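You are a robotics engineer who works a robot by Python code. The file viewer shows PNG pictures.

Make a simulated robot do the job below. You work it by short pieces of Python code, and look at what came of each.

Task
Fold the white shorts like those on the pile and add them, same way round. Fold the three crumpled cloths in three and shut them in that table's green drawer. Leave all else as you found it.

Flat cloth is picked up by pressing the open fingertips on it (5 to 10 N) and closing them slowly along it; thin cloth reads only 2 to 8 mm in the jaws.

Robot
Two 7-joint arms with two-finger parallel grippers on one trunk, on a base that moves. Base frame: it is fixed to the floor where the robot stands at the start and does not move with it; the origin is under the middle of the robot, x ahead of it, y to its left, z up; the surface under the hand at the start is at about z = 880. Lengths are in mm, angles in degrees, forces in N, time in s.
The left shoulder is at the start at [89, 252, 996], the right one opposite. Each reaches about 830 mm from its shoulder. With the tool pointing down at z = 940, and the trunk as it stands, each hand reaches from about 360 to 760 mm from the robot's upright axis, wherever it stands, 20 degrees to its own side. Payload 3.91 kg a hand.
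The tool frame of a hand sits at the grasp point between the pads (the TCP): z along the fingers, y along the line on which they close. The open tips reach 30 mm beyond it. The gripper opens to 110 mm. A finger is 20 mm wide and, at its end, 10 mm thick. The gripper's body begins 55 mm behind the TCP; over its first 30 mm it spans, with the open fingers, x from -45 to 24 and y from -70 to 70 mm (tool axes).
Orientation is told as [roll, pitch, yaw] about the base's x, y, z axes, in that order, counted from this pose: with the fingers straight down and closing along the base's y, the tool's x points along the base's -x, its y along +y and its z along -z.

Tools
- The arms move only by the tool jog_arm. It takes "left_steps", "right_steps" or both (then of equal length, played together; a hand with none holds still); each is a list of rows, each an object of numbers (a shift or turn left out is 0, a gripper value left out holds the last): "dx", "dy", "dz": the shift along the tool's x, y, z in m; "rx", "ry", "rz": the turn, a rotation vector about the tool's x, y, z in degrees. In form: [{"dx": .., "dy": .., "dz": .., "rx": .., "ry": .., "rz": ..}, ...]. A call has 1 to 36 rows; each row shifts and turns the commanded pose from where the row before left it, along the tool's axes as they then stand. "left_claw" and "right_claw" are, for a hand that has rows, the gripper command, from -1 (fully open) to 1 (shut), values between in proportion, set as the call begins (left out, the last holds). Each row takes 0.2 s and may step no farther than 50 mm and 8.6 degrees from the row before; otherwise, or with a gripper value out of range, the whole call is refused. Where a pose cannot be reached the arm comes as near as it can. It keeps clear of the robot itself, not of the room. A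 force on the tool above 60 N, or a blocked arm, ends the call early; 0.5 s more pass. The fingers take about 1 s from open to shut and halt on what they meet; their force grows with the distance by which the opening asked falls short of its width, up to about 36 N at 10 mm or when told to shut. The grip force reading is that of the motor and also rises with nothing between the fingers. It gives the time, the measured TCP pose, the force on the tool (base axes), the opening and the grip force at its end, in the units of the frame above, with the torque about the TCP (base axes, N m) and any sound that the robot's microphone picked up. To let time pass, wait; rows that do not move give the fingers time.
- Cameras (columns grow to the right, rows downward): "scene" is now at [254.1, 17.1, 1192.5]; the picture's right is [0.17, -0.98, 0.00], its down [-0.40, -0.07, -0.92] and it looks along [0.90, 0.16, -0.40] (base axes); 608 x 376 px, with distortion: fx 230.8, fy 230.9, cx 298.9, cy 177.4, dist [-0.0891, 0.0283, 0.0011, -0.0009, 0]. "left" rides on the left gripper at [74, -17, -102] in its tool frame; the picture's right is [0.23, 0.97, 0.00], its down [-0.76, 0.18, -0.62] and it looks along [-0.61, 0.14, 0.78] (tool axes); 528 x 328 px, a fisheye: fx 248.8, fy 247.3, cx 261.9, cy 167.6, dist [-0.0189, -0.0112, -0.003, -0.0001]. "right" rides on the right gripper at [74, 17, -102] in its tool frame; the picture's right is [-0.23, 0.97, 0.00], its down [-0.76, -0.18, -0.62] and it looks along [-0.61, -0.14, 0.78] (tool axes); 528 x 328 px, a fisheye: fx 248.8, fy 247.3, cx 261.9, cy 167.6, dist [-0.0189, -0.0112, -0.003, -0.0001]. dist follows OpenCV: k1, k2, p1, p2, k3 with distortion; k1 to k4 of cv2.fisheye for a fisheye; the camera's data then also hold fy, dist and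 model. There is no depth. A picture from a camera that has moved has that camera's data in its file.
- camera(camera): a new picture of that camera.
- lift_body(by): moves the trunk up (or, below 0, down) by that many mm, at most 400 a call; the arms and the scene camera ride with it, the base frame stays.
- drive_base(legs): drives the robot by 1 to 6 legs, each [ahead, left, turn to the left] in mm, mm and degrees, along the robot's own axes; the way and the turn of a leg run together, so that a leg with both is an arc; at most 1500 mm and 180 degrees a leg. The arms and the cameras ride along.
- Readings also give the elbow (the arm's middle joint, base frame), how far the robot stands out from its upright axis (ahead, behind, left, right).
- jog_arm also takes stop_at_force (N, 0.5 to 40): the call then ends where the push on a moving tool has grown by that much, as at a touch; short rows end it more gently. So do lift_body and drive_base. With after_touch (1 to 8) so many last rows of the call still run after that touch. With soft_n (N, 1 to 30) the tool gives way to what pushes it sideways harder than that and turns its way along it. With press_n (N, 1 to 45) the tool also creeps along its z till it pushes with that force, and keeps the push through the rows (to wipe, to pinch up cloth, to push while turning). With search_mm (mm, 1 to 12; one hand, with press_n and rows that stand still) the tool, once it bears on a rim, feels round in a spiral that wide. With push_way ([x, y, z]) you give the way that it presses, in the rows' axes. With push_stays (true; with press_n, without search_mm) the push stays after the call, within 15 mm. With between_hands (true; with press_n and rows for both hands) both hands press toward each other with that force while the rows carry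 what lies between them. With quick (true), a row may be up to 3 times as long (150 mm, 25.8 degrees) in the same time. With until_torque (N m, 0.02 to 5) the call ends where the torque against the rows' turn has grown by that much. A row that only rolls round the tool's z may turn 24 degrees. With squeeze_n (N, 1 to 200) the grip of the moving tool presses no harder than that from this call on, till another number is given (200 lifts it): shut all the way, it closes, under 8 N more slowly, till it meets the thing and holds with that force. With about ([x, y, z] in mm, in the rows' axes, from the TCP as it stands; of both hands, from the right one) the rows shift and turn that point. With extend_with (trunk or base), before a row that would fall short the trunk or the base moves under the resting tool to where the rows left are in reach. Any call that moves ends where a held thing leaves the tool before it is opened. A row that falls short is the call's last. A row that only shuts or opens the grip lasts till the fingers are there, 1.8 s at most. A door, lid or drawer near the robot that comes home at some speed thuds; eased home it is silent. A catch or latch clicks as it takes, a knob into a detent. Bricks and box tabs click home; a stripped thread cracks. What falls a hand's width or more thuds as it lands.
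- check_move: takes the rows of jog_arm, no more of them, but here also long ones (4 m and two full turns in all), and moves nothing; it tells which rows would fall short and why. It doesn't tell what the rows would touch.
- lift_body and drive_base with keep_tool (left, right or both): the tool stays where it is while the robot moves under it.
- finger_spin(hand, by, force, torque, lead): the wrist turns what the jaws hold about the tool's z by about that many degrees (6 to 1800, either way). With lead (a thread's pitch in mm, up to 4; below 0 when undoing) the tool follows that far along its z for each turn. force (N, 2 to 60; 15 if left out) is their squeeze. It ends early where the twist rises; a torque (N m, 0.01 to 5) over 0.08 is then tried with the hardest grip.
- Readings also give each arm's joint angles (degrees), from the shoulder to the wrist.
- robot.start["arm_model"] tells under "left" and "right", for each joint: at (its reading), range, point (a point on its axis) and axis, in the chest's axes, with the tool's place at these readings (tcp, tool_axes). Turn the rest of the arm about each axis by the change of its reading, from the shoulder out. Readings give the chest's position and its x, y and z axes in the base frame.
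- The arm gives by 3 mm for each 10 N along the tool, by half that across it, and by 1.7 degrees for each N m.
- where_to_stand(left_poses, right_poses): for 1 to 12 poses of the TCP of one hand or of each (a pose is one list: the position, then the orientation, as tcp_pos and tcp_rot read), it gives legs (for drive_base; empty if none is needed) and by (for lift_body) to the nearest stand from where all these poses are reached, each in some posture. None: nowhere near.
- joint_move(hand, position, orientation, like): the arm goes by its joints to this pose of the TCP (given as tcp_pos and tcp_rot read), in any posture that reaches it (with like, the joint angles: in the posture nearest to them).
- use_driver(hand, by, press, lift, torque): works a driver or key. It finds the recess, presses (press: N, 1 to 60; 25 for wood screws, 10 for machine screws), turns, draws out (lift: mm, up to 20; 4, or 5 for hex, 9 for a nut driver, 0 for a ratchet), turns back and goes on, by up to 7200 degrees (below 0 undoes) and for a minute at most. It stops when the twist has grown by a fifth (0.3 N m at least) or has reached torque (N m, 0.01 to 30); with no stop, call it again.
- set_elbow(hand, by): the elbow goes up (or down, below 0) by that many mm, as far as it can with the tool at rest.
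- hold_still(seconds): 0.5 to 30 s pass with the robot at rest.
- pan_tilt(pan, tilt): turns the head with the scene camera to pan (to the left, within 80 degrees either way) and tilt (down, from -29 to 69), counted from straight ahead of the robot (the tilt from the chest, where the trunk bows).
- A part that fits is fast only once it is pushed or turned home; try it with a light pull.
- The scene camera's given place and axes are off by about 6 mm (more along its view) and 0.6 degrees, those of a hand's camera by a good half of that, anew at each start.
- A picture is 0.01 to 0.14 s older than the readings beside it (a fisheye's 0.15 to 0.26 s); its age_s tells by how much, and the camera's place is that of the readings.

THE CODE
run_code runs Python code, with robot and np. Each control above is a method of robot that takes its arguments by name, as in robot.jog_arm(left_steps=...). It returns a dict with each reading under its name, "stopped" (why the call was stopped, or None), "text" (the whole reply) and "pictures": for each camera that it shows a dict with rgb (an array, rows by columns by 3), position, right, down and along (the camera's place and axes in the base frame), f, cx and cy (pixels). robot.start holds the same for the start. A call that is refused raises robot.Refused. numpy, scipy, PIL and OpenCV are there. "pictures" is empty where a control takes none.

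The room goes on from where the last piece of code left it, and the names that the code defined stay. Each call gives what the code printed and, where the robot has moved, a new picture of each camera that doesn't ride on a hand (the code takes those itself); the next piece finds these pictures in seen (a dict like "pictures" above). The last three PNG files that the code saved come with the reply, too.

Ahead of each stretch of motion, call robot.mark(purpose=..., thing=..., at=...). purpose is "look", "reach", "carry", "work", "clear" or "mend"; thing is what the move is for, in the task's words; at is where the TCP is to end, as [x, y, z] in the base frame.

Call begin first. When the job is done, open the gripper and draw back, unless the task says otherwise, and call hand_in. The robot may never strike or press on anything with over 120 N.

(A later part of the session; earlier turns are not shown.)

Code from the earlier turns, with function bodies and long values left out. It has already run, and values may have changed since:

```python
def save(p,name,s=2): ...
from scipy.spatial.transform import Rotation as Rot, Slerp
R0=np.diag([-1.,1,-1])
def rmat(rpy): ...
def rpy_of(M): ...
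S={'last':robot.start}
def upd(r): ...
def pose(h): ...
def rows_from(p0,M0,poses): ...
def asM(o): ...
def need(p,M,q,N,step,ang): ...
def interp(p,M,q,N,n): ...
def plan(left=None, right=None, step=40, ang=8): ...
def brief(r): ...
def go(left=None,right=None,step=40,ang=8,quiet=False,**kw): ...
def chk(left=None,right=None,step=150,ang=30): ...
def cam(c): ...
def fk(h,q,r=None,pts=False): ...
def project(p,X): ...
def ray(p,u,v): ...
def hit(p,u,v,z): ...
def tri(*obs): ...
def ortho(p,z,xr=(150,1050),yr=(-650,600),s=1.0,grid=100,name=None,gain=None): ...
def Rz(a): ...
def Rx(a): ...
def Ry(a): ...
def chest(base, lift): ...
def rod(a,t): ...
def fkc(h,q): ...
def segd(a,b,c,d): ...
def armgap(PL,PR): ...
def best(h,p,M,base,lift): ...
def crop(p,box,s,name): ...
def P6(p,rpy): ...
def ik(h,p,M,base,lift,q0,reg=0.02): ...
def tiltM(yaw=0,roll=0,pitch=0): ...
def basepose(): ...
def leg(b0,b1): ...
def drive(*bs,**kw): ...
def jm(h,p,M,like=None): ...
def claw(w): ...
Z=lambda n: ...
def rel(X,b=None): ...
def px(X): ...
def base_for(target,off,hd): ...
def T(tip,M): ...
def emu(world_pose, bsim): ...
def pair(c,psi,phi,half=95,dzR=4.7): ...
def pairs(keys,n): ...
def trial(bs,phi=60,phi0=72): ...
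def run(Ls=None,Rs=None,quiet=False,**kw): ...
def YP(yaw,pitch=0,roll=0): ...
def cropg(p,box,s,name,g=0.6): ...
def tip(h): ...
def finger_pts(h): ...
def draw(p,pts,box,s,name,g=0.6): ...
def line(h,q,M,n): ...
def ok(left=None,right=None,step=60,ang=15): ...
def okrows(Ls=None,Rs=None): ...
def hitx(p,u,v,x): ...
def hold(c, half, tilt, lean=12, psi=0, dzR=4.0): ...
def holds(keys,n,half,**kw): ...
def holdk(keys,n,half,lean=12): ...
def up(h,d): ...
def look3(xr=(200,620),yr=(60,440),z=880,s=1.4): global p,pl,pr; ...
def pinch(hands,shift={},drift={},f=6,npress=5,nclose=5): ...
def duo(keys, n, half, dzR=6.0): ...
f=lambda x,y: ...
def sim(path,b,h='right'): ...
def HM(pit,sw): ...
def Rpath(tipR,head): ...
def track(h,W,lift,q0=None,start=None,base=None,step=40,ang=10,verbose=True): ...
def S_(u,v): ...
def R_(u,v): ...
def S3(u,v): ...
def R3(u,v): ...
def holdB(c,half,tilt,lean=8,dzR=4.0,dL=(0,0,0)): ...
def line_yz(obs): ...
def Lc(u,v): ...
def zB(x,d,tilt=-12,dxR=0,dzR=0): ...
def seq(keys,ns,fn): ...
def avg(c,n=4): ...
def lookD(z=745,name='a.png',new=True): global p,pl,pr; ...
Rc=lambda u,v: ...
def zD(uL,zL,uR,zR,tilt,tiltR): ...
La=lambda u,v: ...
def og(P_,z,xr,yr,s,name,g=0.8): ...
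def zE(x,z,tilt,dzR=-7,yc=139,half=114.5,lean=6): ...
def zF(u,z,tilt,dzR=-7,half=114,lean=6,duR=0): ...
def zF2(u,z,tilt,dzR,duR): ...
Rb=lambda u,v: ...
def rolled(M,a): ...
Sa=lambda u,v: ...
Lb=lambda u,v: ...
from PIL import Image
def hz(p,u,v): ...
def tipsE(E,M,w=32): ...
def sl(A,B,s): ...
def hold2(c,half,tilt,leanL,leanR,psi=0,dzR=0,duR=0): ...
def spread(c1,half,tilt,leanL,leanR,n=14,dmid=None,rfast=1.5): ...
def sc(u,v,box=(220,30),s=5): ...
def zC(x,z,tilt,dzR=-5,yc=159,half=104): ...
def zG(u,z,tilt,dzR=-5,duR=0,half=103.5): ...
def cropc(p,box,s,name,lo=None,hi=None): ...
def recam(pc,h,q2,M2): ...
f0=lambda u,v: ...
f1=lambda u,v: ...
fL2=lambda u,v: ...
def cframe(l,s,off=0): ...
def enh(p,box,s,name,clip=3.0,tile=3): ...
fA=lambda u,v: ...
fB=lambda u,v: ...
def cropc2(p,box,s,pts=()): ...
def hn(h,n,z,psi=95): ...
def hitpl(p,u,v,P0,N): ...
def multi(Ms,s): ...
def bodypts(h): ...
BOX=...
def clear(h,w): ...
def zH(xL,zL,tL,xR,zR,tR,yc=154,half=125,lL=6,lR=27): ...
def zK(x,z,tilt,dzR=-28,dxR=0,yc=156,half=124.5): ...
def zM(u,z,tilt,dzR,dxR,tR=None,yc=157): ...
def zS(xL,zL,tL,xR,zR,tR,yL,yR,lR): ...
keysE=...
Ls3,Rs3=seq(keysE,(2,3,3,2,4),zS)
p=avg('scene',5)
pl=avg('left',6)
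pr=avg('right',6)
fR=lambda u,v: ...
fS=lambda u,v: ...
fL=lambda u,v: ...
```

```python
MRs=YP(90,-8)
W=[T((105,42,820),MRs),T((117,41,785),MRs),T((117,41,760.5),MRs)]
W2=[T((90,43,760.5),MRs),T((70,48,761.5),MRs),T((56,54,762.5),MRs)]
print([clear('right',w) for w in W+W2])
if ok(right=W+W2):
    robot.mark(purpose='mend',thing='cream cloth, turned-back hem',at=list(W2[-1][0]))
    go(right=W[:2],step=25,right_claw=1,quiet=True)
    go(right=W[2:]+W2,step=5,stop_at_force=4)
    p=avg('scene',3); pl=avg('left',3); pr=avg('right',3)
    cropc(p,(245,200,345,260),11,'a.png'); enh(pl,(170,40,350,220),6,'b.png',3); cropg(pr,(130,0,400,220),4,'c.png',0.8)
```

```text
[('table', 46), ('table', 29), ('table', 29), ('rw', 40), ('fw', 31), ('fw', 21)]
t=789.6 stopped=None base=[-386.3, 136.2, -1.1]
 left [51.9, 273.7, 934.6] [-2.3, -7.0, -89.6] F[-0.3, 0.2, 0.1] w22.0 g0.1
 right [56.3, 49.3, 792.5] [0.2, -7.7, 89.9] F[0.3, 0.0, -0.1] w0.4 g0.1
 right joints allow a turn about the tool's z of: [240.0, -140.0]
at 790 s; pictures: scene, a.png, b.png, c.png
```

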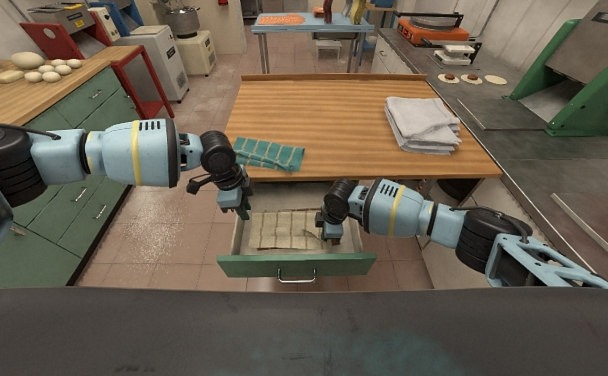

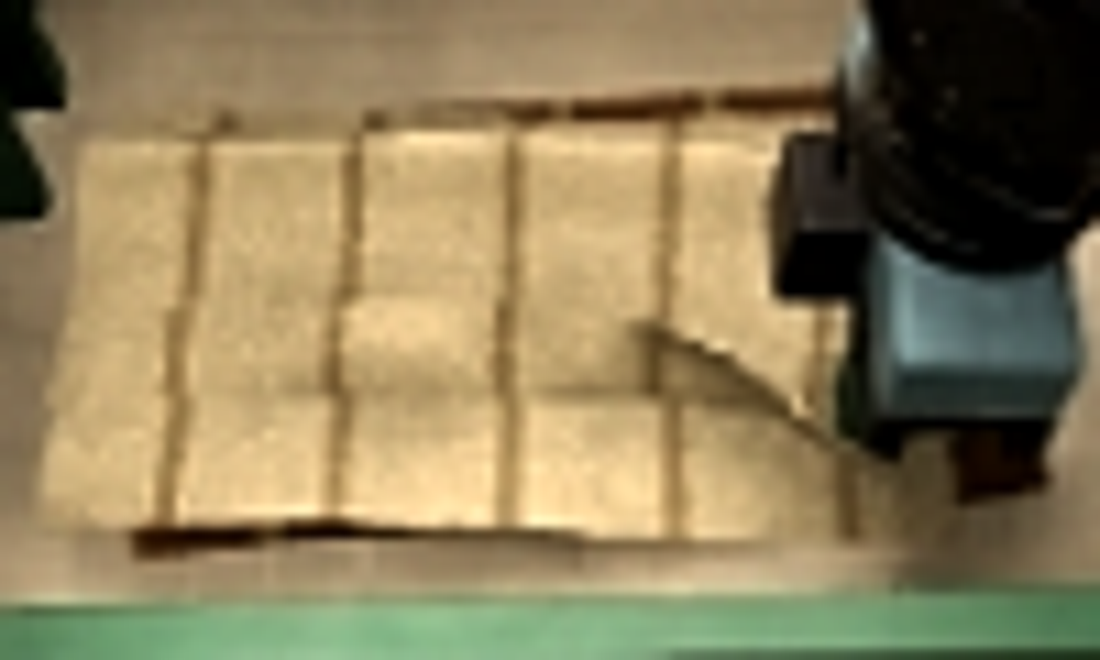

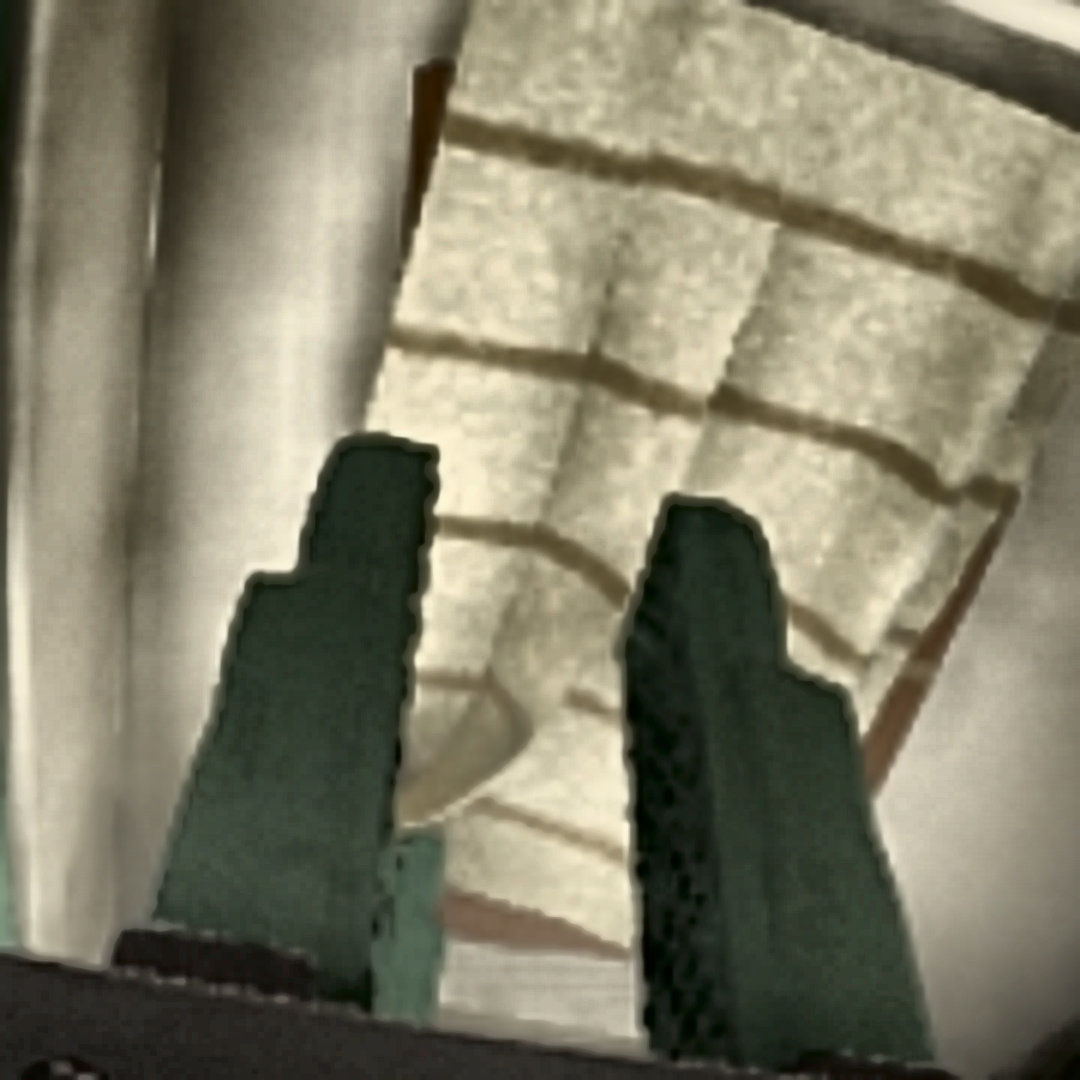

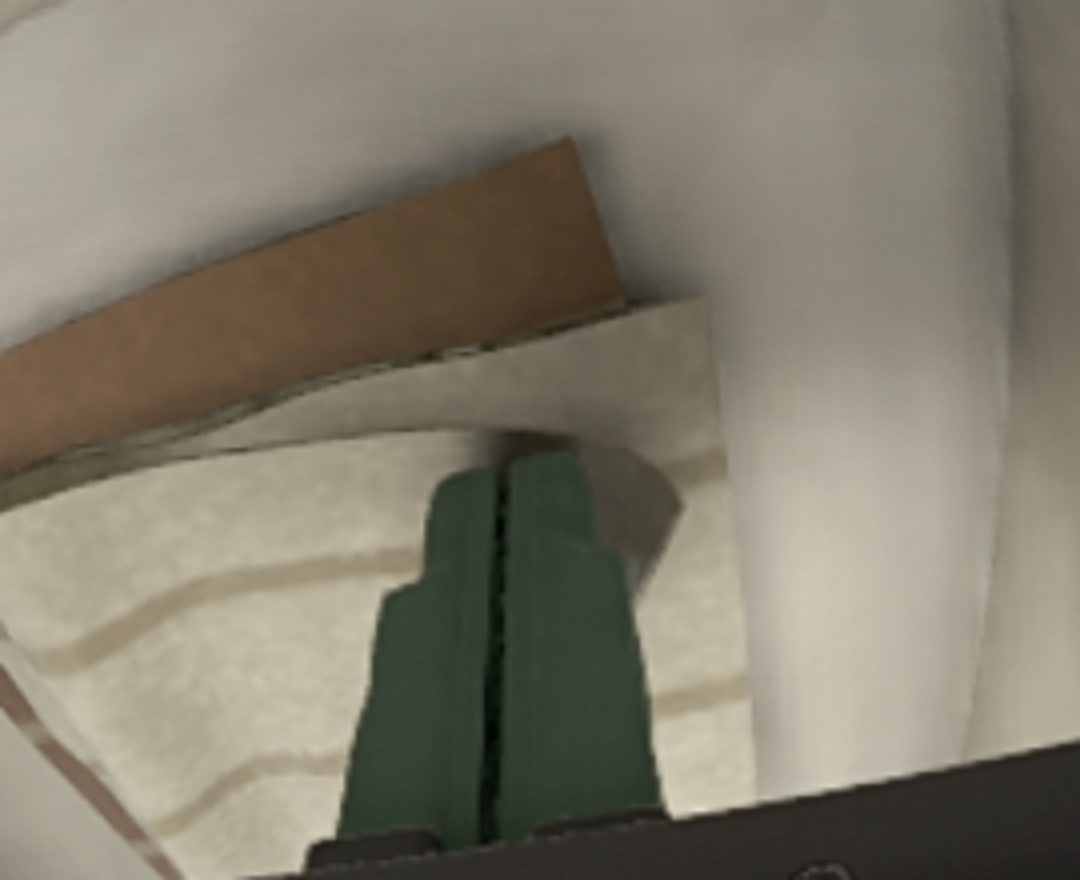

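```python
MLs=YP(-90,-11)
W=[T((100,200,840),MLs),T((114,162,785),MLs),T((114,160,756),MLs)]
W2=[T((88,160,756),MLs),T((68,161,757),MLs),T((52,162,758),MLs)]
print([clear('left',w) for w in W+W2])
if ok(left=W+W2):
    robot.mark(purpose='mend',thing='cream cloth, turned-back hem',at=list(W2[-1][0]))
    go(left=W[:2],step=25,left_claw=1,quiet=True)
    go(left=W[2:]+W2,step=5,stop_at_force=4)
    p=avg('scene',3); pl=avg('left',3); pr=avg('right',3)
    cropc(p,(245,200,345,260),11,'a.png'); enh(pl,(130,0,400,220),4,'b.png',2); cropg(pr,(130,0,400,220),4,'c.png',0.8)
```

```text
[('table', 61), ('table', 32), ('table', 32), ('fw', 46), ('fw', 27), ('fw', 14)]
t=796.2 stopped=None base=[-386.3, 136.2, -1.1]
 left [52.1, 167.7, 785.9] [0.3, -11.0, -90.0] F[-0.2, 0.3, 0.3] w0.0 g0.0
 right [56.4, 49.2, 792.5] [0.2, -7.8, 89.9] F[0.1, 0.3, -0.4] w0.4 g0.0
 left joints allow a turn about the tool's z of: [150.0, -200.0]
at 796 s; pictures: scene, a.png, b.png, c.png
```

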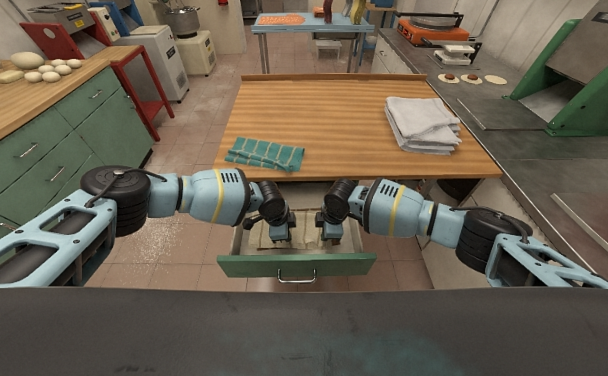

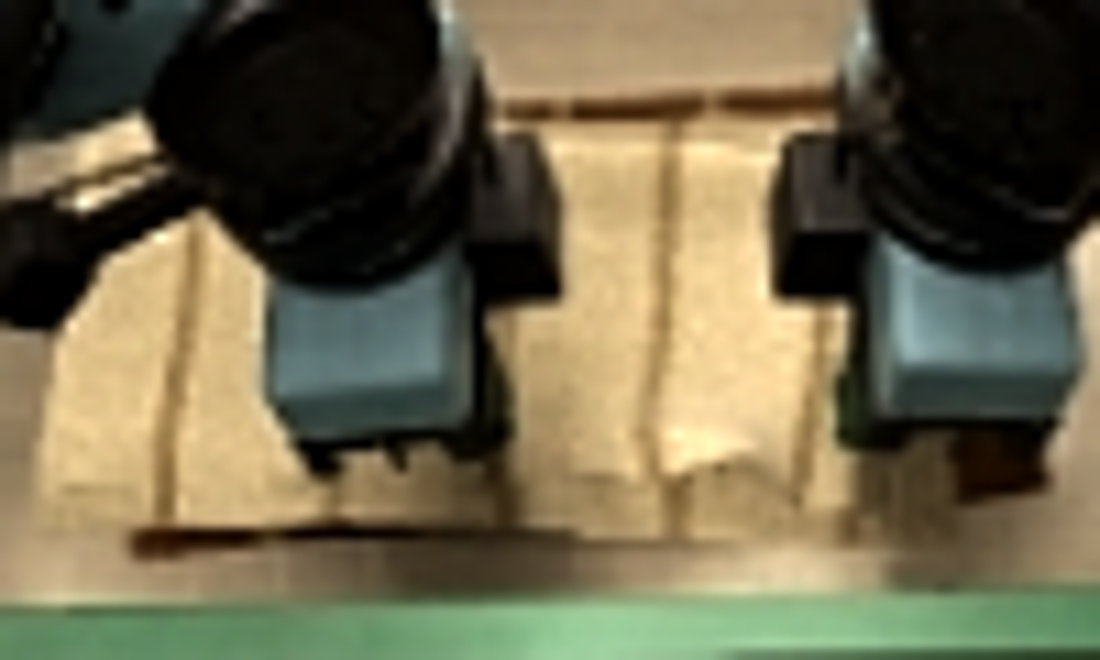

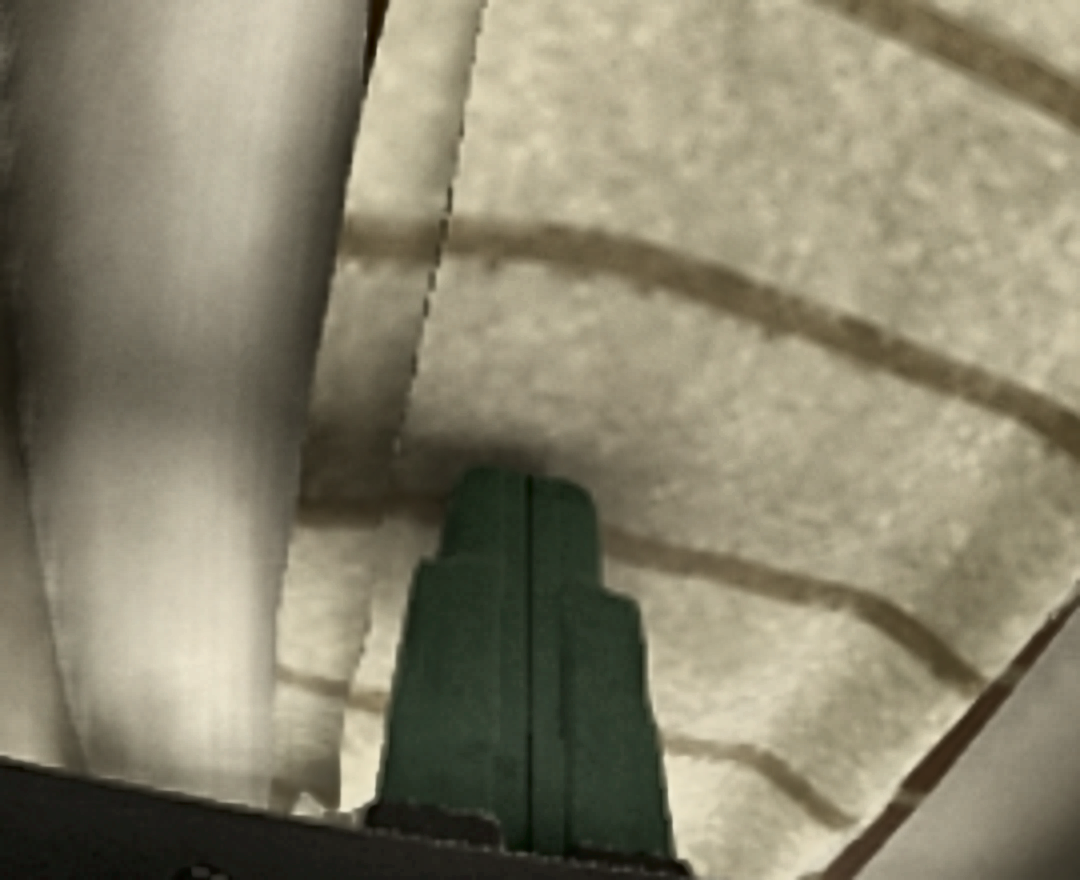

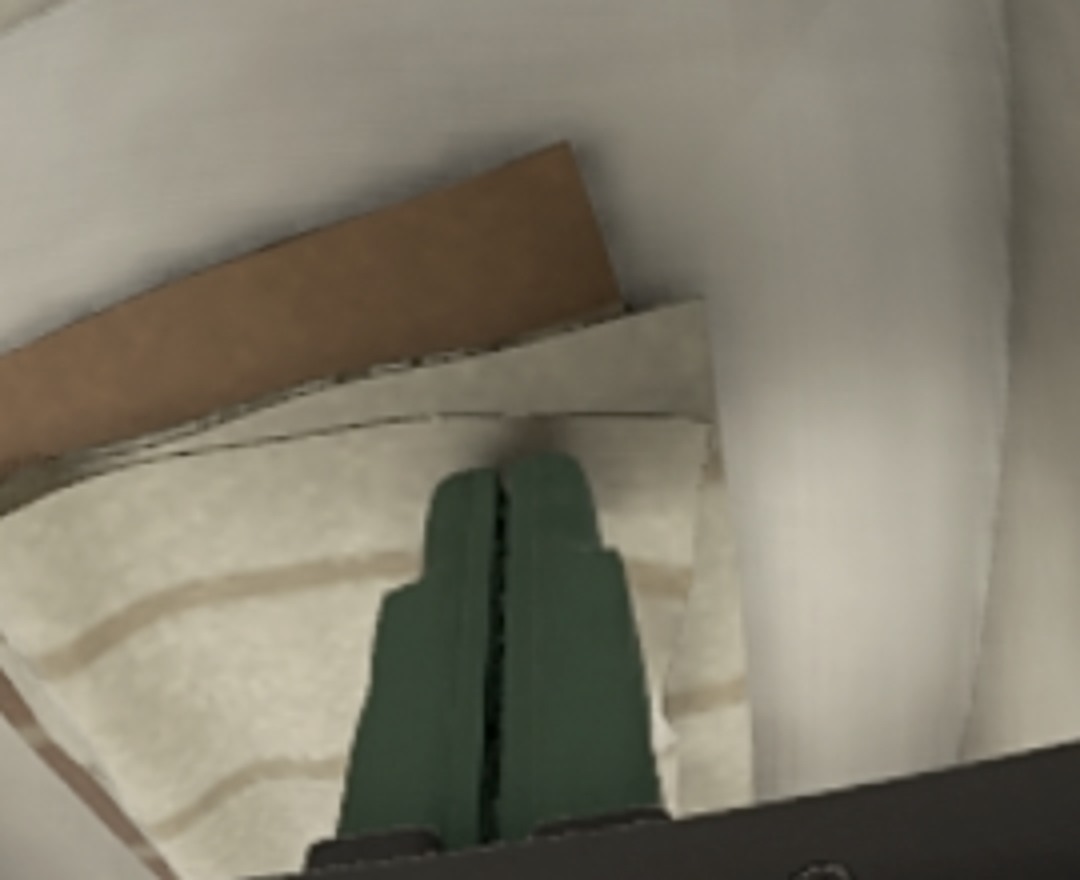

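```python
WR=[T((54,40,760.5),MRs),T((56,38,800),MRs),T((90,60,930),YP(90,-12)),T((215,110,1010),Ry(-15)@YP(90,-15))]
WL=[T((52,163,765),MLs),T((56,175,805),MLs),T((95,250,935),YP(-90,-12)),T((250,350,1020),Ry(-15)@YP(-90,-12))]
if ok(left=WL,right=WR):
    robot.mark(purpose='clear',thing='cream cloth',at=list(WR[2][0]))
    go(left=WL[:1],right=WR[:1],step=5,quiet=True)
    go(left=WL[1:3],right=WR[1:3],step=30,quiet=True,left_claw=claw(20),right_claw=claw(20))
    lookD(757,'c.png')
    robot.mark(purpose='reach',thing='teal cloth',at=list(WR[-1][0]))
    go(left=WL[3:],right=WR[3:],step=35)
    p=avg('scene',4); pl=avg('left',4); pr=avg('right',4)
    cropg(pl,(60,0,460,220),3,'a.png',0.8); cropg(pr,(60,0,460,220),3,'b.png',0.8)
```

```text
t=801.1 stopped=None base=[-386.3, 136.2, -1.1]
 left [242.5, 355.7, 1048.6] [15.3, -11.7, -93.3] F[-0.3, -0.3, 0.0] w19.9 g0.0
 right [207.3, 101.9, 1038.6] [-15.5, -14.6, 94.0] F[0.3, 0.0, -0.2] w20.3 g0.0
 left joints allow a turn about the tool's z of: [110.0, -230.0] | right joints allow a turn about the tool's z of: [240.0, -130.0]
at 801 s; pictures: scene, c.png, a.png, b.png
```

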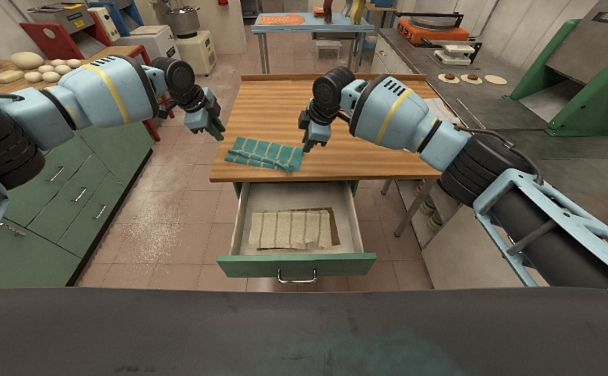

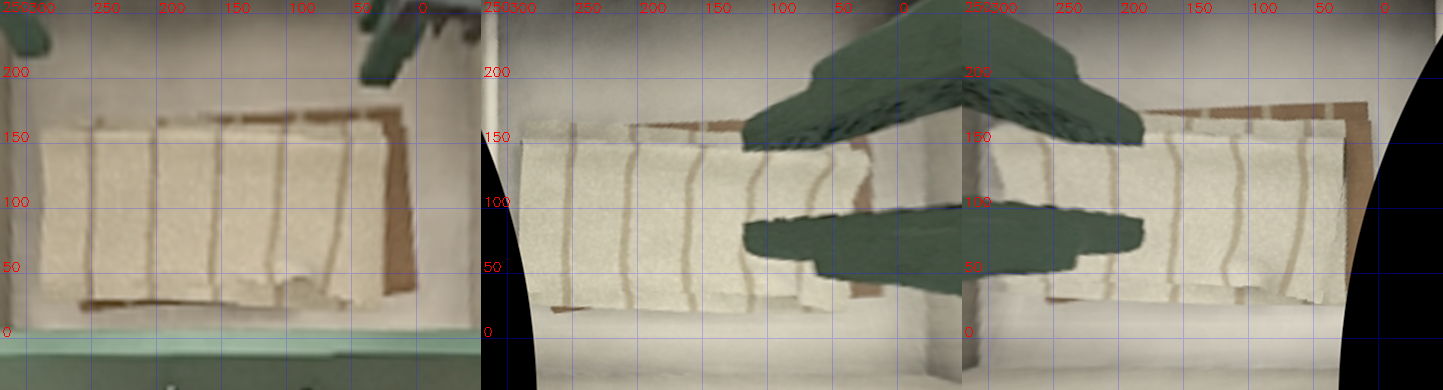

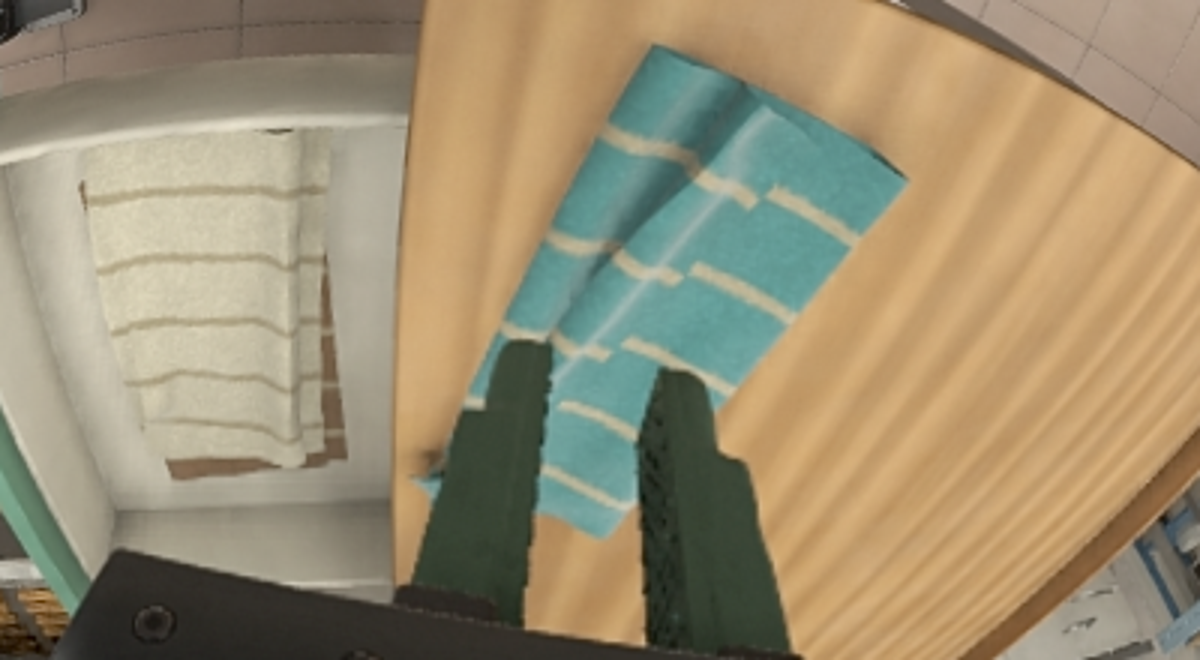

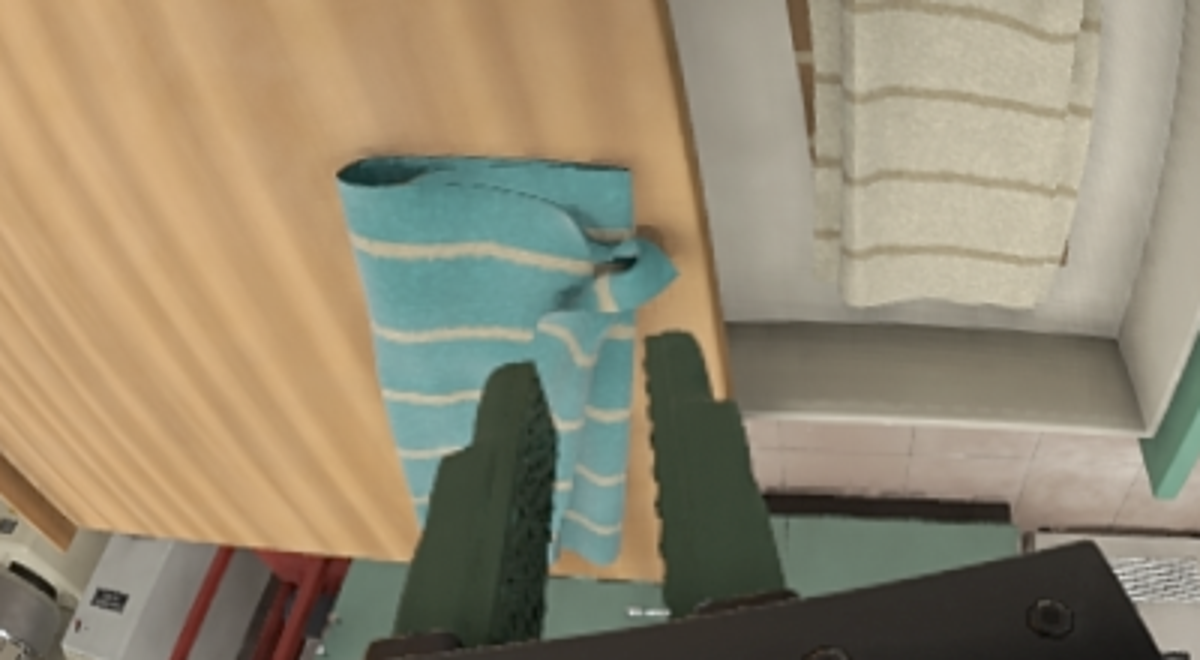

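```python
im=np.hstack([ortho(q_,882,xr=(200,460),yr=(80,420),s=1.6,grid=50) for q_ in (p,pl,pr)]); Image.fromarray((255*(im/255.)**0.8).astype(np.uint8)).save('a.png')
enh(pr,(160,40,300,130),8,'b.png',2); enh(pl,(215,5,370,135),7,'c.png',2)
```

```text
at 801 s; pictures: a.png, b.png, c.png
```

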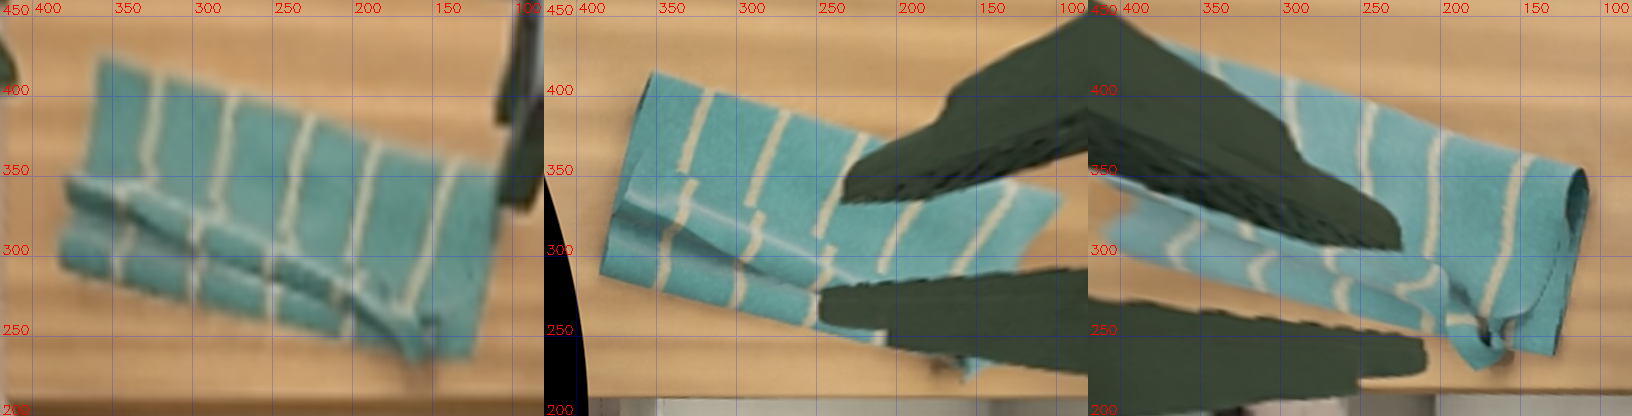

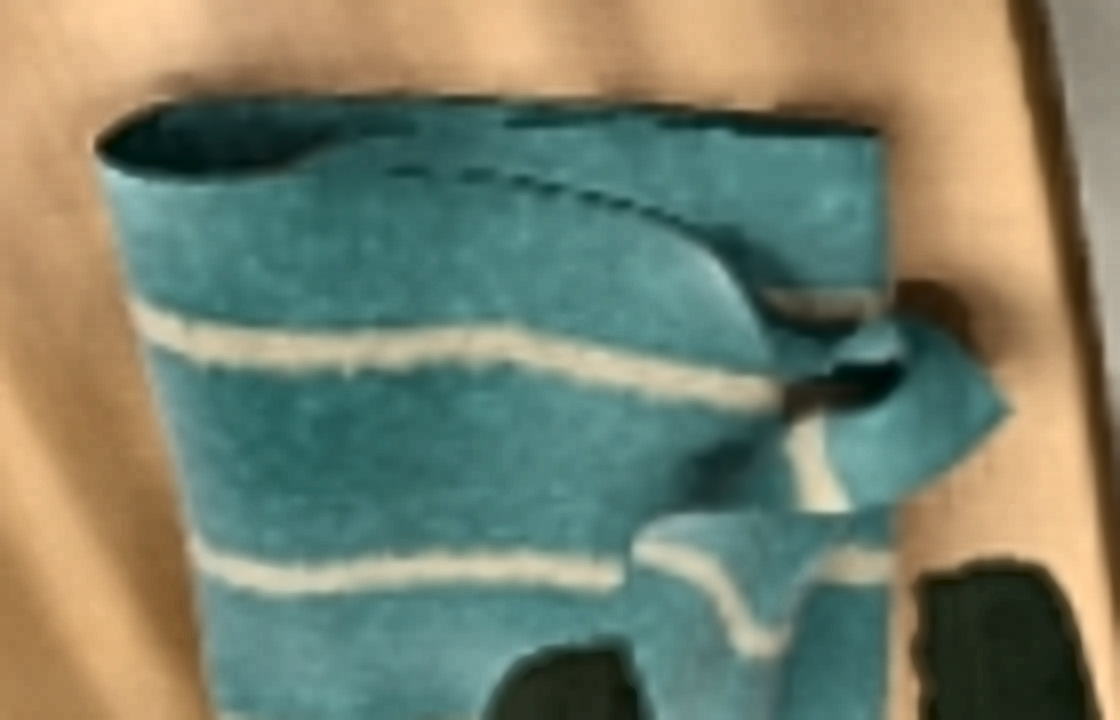

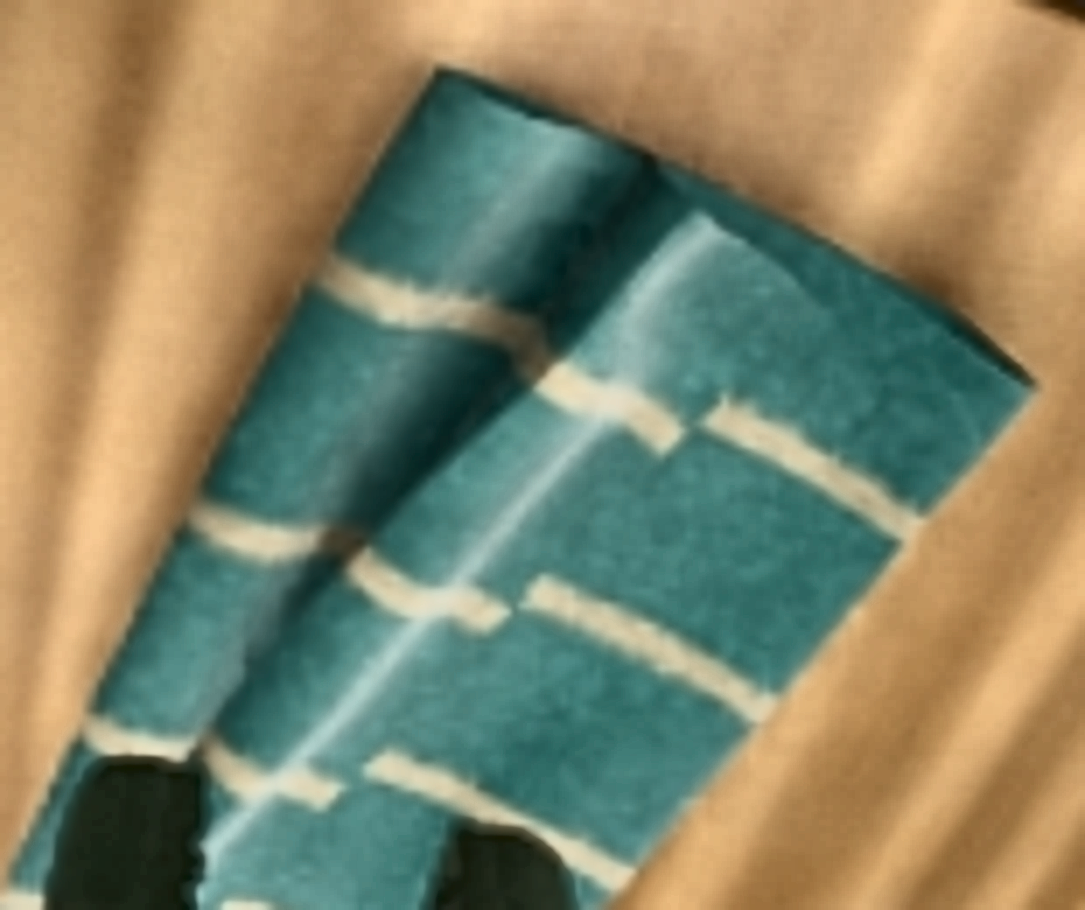

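```python
p=avg('scene',8); cropc(p,(218,128,312,180),12,'a.png')
cropg(pr,(200,80,300,200),8,'b.png',0.9)
fR=lambda u,v:(pr,*sc(u,v,(160,40),8)); fL=lambda u,v:(pl,*sc(u,v,(215,5),7))
print('tip',tri(fR(1012,405),(pl,*sc(410,478,(60,0),3))))
for nm,uv in [('s1 edge',(678,440)),('s2 edge',(505,615)),('s3 edge',(335,798)),('s1 crest',(608,405)),('left crest',(703,213)),('left corner',(825,308))]:
    print(nm,[hit(*fL(*uv),z).round() for z in (880,890,900)])
for nm,uv in [('s1 top layer',(712,410)),('s2 top layer',(530,592)),('s3 top layer',(372,765))]: print(nm,hit(*fL(*uv),881).round())
```

```text
tip (array([222.73346809, 169.09576461, 892.07020498]), [np.float64(2.8), np.float64(2.8)])
s1 edge [array([350., 326., 880.]), array([344., 331., 890.]), array([338., 336., 900.])]
s2 edge [array([329., 285., 880.]), array([324., 291., 890.]), array([319., 298., 900.])]
s3 edge [array([307., 238., 880.]), array([303., 247., 890.]), array([299., 256., 900.])]
s1 crest [array([334., 331., 880.]), array([329., 336., 890.]), array([324., 340., 900.])]
left crest [array([339., 369., 880.]), array([333., 373., 890.]), array([328., 376., 900.])]
left corner [array([367., 357., 880.]), array([360., 361., 890.]), array([354., 365., 900.])]
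s1 top layer [353. 334. 881.]
s2 top layer [332. 291. 881.]
s3 top layer [312. 248. 881.]
at 801 s; pictures: a.png, b.png
```

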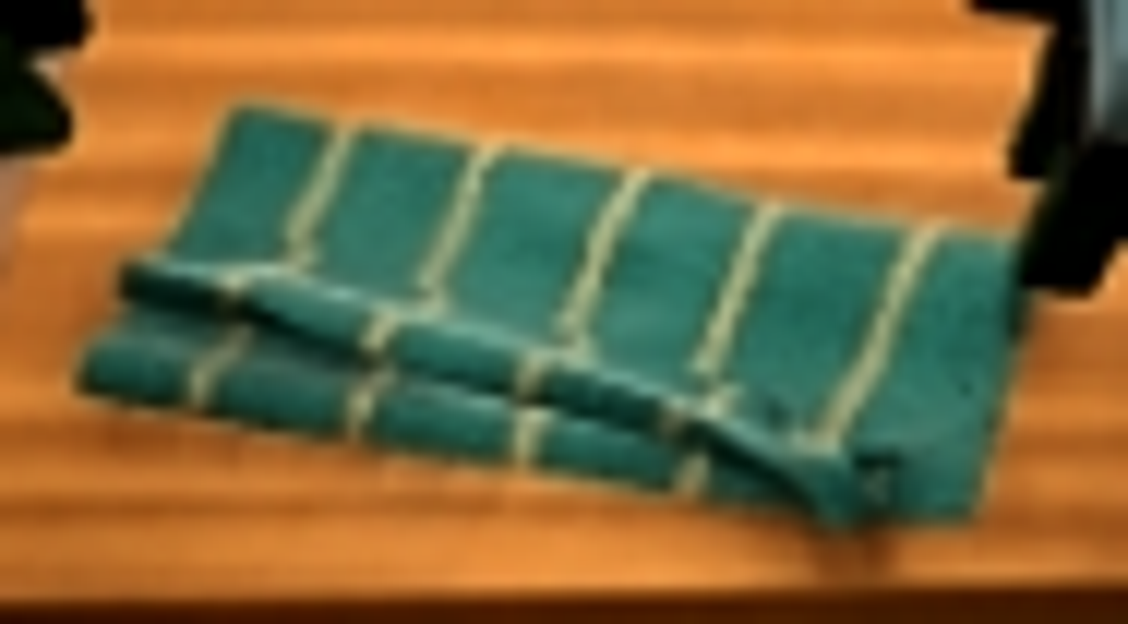

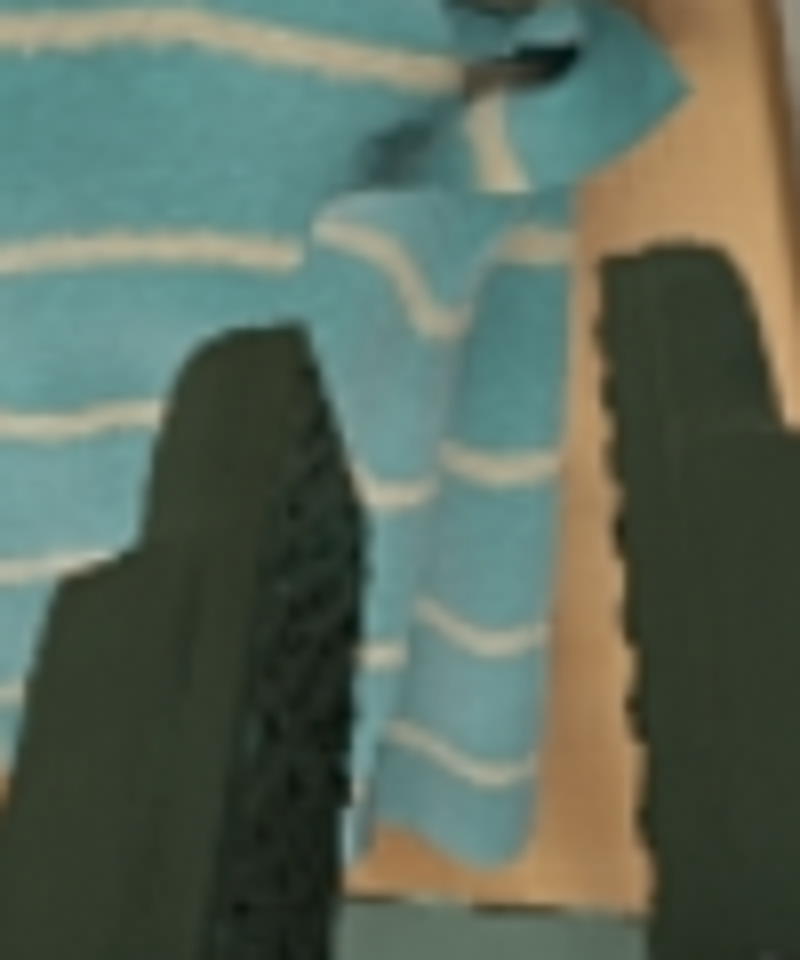

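```python
MLt=Rz(-14)@Ry(-5)@YP(-90,-8); MRt=Ry(0)@YP(90,-10)
WL=[T((332,355,930),MLt),T((340,352,886.5),MLt)]; WR=[T((240,160,935),MRt),T((246,165,892),MRt)]
if ok(left=WL,right=WR):
    robot.mark(purpose='reach',thing='teal cloth',at=list(WR[-1][0]))
    go(left=WL[:1],right=WR[:1],step=25,left_claw=claw(44),right_claw=claw(58),quiet=True)
    pl=avg('left',3); pr=avg('right',3)
    def tipsq(w,wd): return [w[0]+30*w[1][:,2]+w[1]@np.array([a,b-3,0.]) for a in (-10,10) for b in (-wd/2-10,-wd/2,wd/2,wd/2+10)]
    draw(pl,tipsq(WL[1],44),(130,0,400,220),4,'b.png',0.8); draw(pr,tipsq(WR[1],58),(130,0,400,220),4,'c.png',0.8)
```

```text
CHECK: left hand would fall short: row 2, 3, 4 (row 2: the arm is stretched; short by 13.0 mm and 2.0 degrees; the last pose is in reach with the trunk moved by -150.0 mm; with extend_with the robot looks for a place from which the rows are in reach)
right hand would fall short: row 3, 4 (row 3: the arm is stretched; short by 30.0 mm and 5.0 degrees; the last pose is in reach with the trunk moved by -100.0 mm; with extend_with the robot looks for a place from which the rows are in reach)
at 801 s; pictures: scene
```

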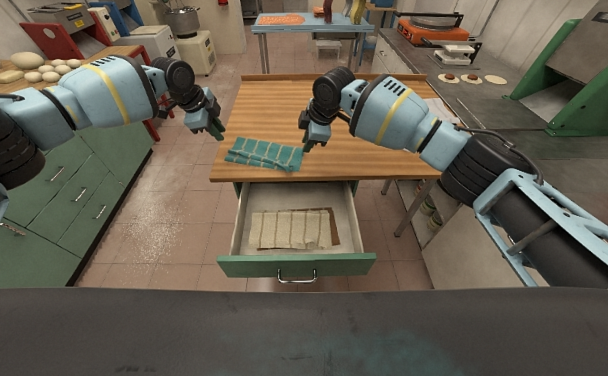

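```python
def chk(l=None,r=None):
    x=robot.check_move(**plan(l,r,60,15))['text']; return 'ok' if x.startswith('every') else x[x.find('(')+1:x.find('(')+75]
for pos in [(340,352,886),(325,310,886),(317,290,886)]:
    for tl in (-5,-10,-15):
        print('L',pos,tl,chk([T(pos,Rz(-14)@Ry(tl)@YP(-90,-5))]))
for tl in (0,-8,-14):
    for ln in (18,28): print('R',tl,ln,chk(None,[T((246,165,892),Ry(tl)@YP(90,-ln))]))
for pos,tl in [((400,1130),-45),((420,1050),-55),((400,980),-50),((340,920),-40),((440,950),-60)]:
    print(pos,tl,chk([T((pos[0],270,pos[1]),Ry(tl)@YP(-90,-8))],[T((pos[0],75,pos[1]),Ry(tl)@YP(90,-22))]))
print(S['last']['stands out'])
```

```text
L (340, 352, 886) -5 row 2: the arm is stretched; short by 23.0 mm and 2.0 degrees; the last po
L (340, 352, 886) -10 row 2: the arm is stretched; short by 12.0 mm and 1.0 degrees; the last po
L (340, 352, 886) -15 row 3: the arm is stretched; short by 51.0 mm and 4.0 degrees; the last po
L (325, 310, 886) -5 row 2: the arm is stretched; short by 14.0 mm and 1.0 degrees; the last po
L (325, 310, 886) -10 row 3: the arm is stretched; short by 54.0 mm and 5.0 degrees; the last po
L (325, 310, 886) -15 row 3: the arm is stretched; short by 36.0 mm and 3.0 degrees; the last po
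L (317, 290, 886) -5 row 2: the arm is stretched; short by 10.0 mm and 1.0 degrees; the last po
L (317, 290, 886) -10 row 3: the arm is stretched; short by 49.0 mm and 4.0 degrees; the last po
L (317, 290, 886) -15 row 3: the arm is stretched; short by 28.0 mm and 2.0 degrees; the last po
R 0 18 row 3: the arm is stretched; short by 45.0 mm and 5.0 degrees; the last po
R 0 28 row 3: the arm is stretched; short by 40.0 mm and 6.0 degrees; the last po
R -8 18 row 3: the arm is stretched; short by 18.0 mm and 1.0 degrees; the last po
R -8 28 row 3: the arm is stretched; short by 11.0 mm and 1.0 degrees; the last po
R -14 18 ok
R -14 28 ok
(400, 1130) -45 row 4: the arm is stretched; short by 13.0 mm and 2.0 degrees; the last po
(420, 1050) -55 row 4: the arm is stretched; short by 15.0 mm and 3.0 degrees; the last po
(400, 980) -50 row 4: the arm is stretched; short by 16.0 mm and 3.0 degrees; the last po
(340, 920) -40 ok
(440, 950) -60 row 4: the arm is stretched; short by 23.0 mm and 5.0 degrees; the last po
[670.0, 280.0, 480.0, 370.0]
at 801 s; pictures: scene
```

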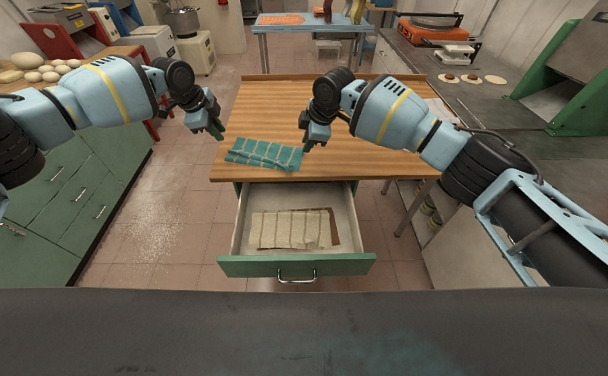

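```python
print(S['last']['chest position'],S['last']['chest axes'],S['last']['trunk travel left (down, up)'],robot.start.get('chest position'))
r=robot.where_to_stand(left_poses=[list(T((340,352,886),MLt)[0])+list(Rot.from_matrix(MLt@R0.T).as_euler('xyz',degrees=True))],right_poses=[list(T((246,165,892),YP(90,-15))[0])+list(Rot.from_matrix(YP(90,-15)@R0.T).as_euler('xyz',degrees=True))]); print(r['text'])
cropg(pl,(0,0,528,328),2,'a.png',0.8); cropg(pr,(0,0,528,328),2,'b.png',0.8)
```

```text
[-398.7, 135.5, 1256.7] [[0.9876, -0.0188, -0.1557], [0.0191, 0.9998, 0.0002], [0.1557, -0.0032, 0.9878]] [-507.0, 8.0] [72.5, 0.0, 1007.5]
legs: [[150.0, 0.0, 0.0]]
by: -100.0
at 801 s; pictures: scene, a.png, b.png
```

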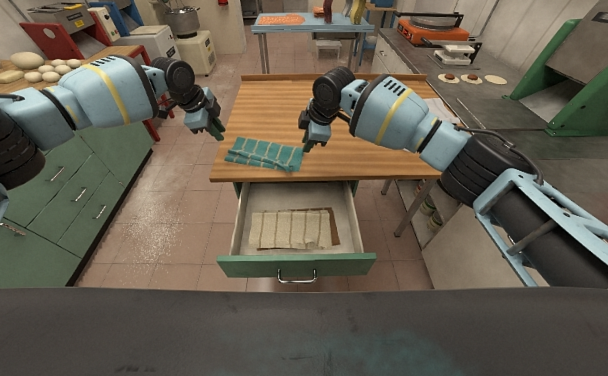

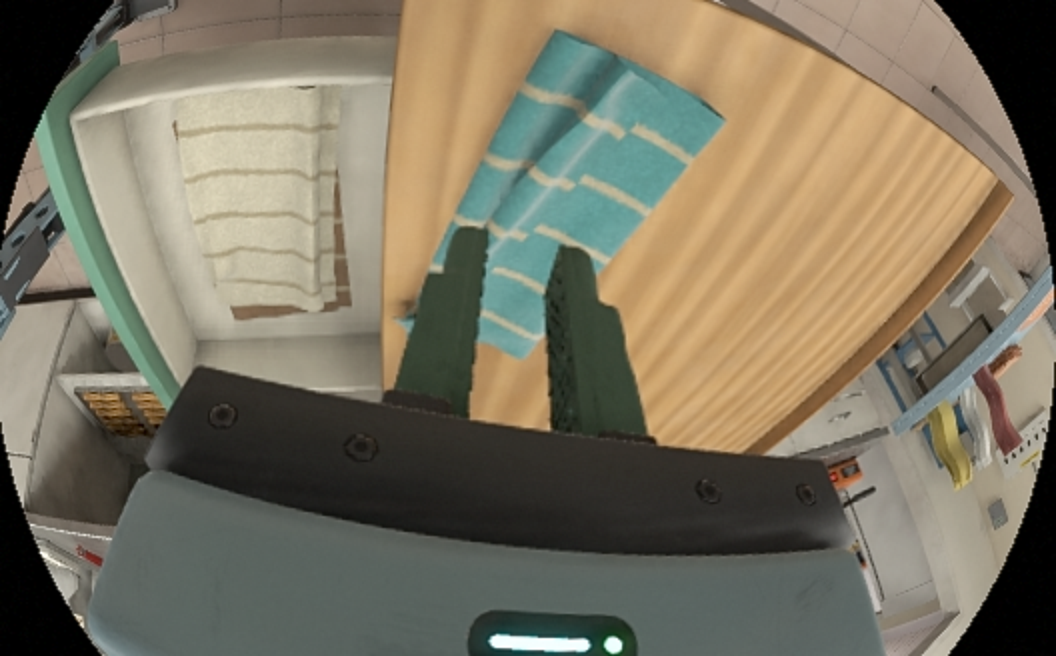

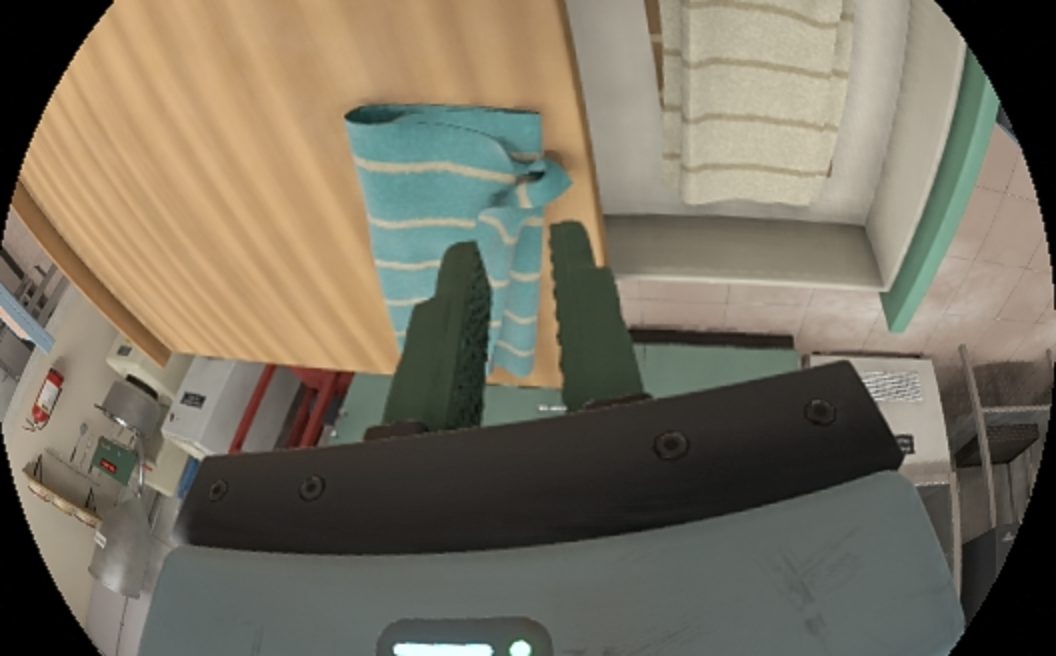

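```python
import inspect
print(BOX)
p=avg('scene',4); pl=cam('left'); pr=cam('right')
cropg(p,(0,0,608,376),2,'a.png',0.8)
cropg(pl,(0,0,528,328),2,'b.png',0.8)
cropg(pr,(0,0,528,328),2,'c.png',0.8)
```

```text
{'rw': ([-38, -57, 700], [216, -42, 827]), 'lw': ([-38, 317, 700], [216, 332, 827]), 'fw': ([-38, -57, 700], [-28, 332, 827]), 'panel': ([-56, -80, 700], [-38, 350, 845]), 'table': ([216, -600, 845], [900, 450, 878])}
at 801 s; pictures: a.png, b.png, c.png
```

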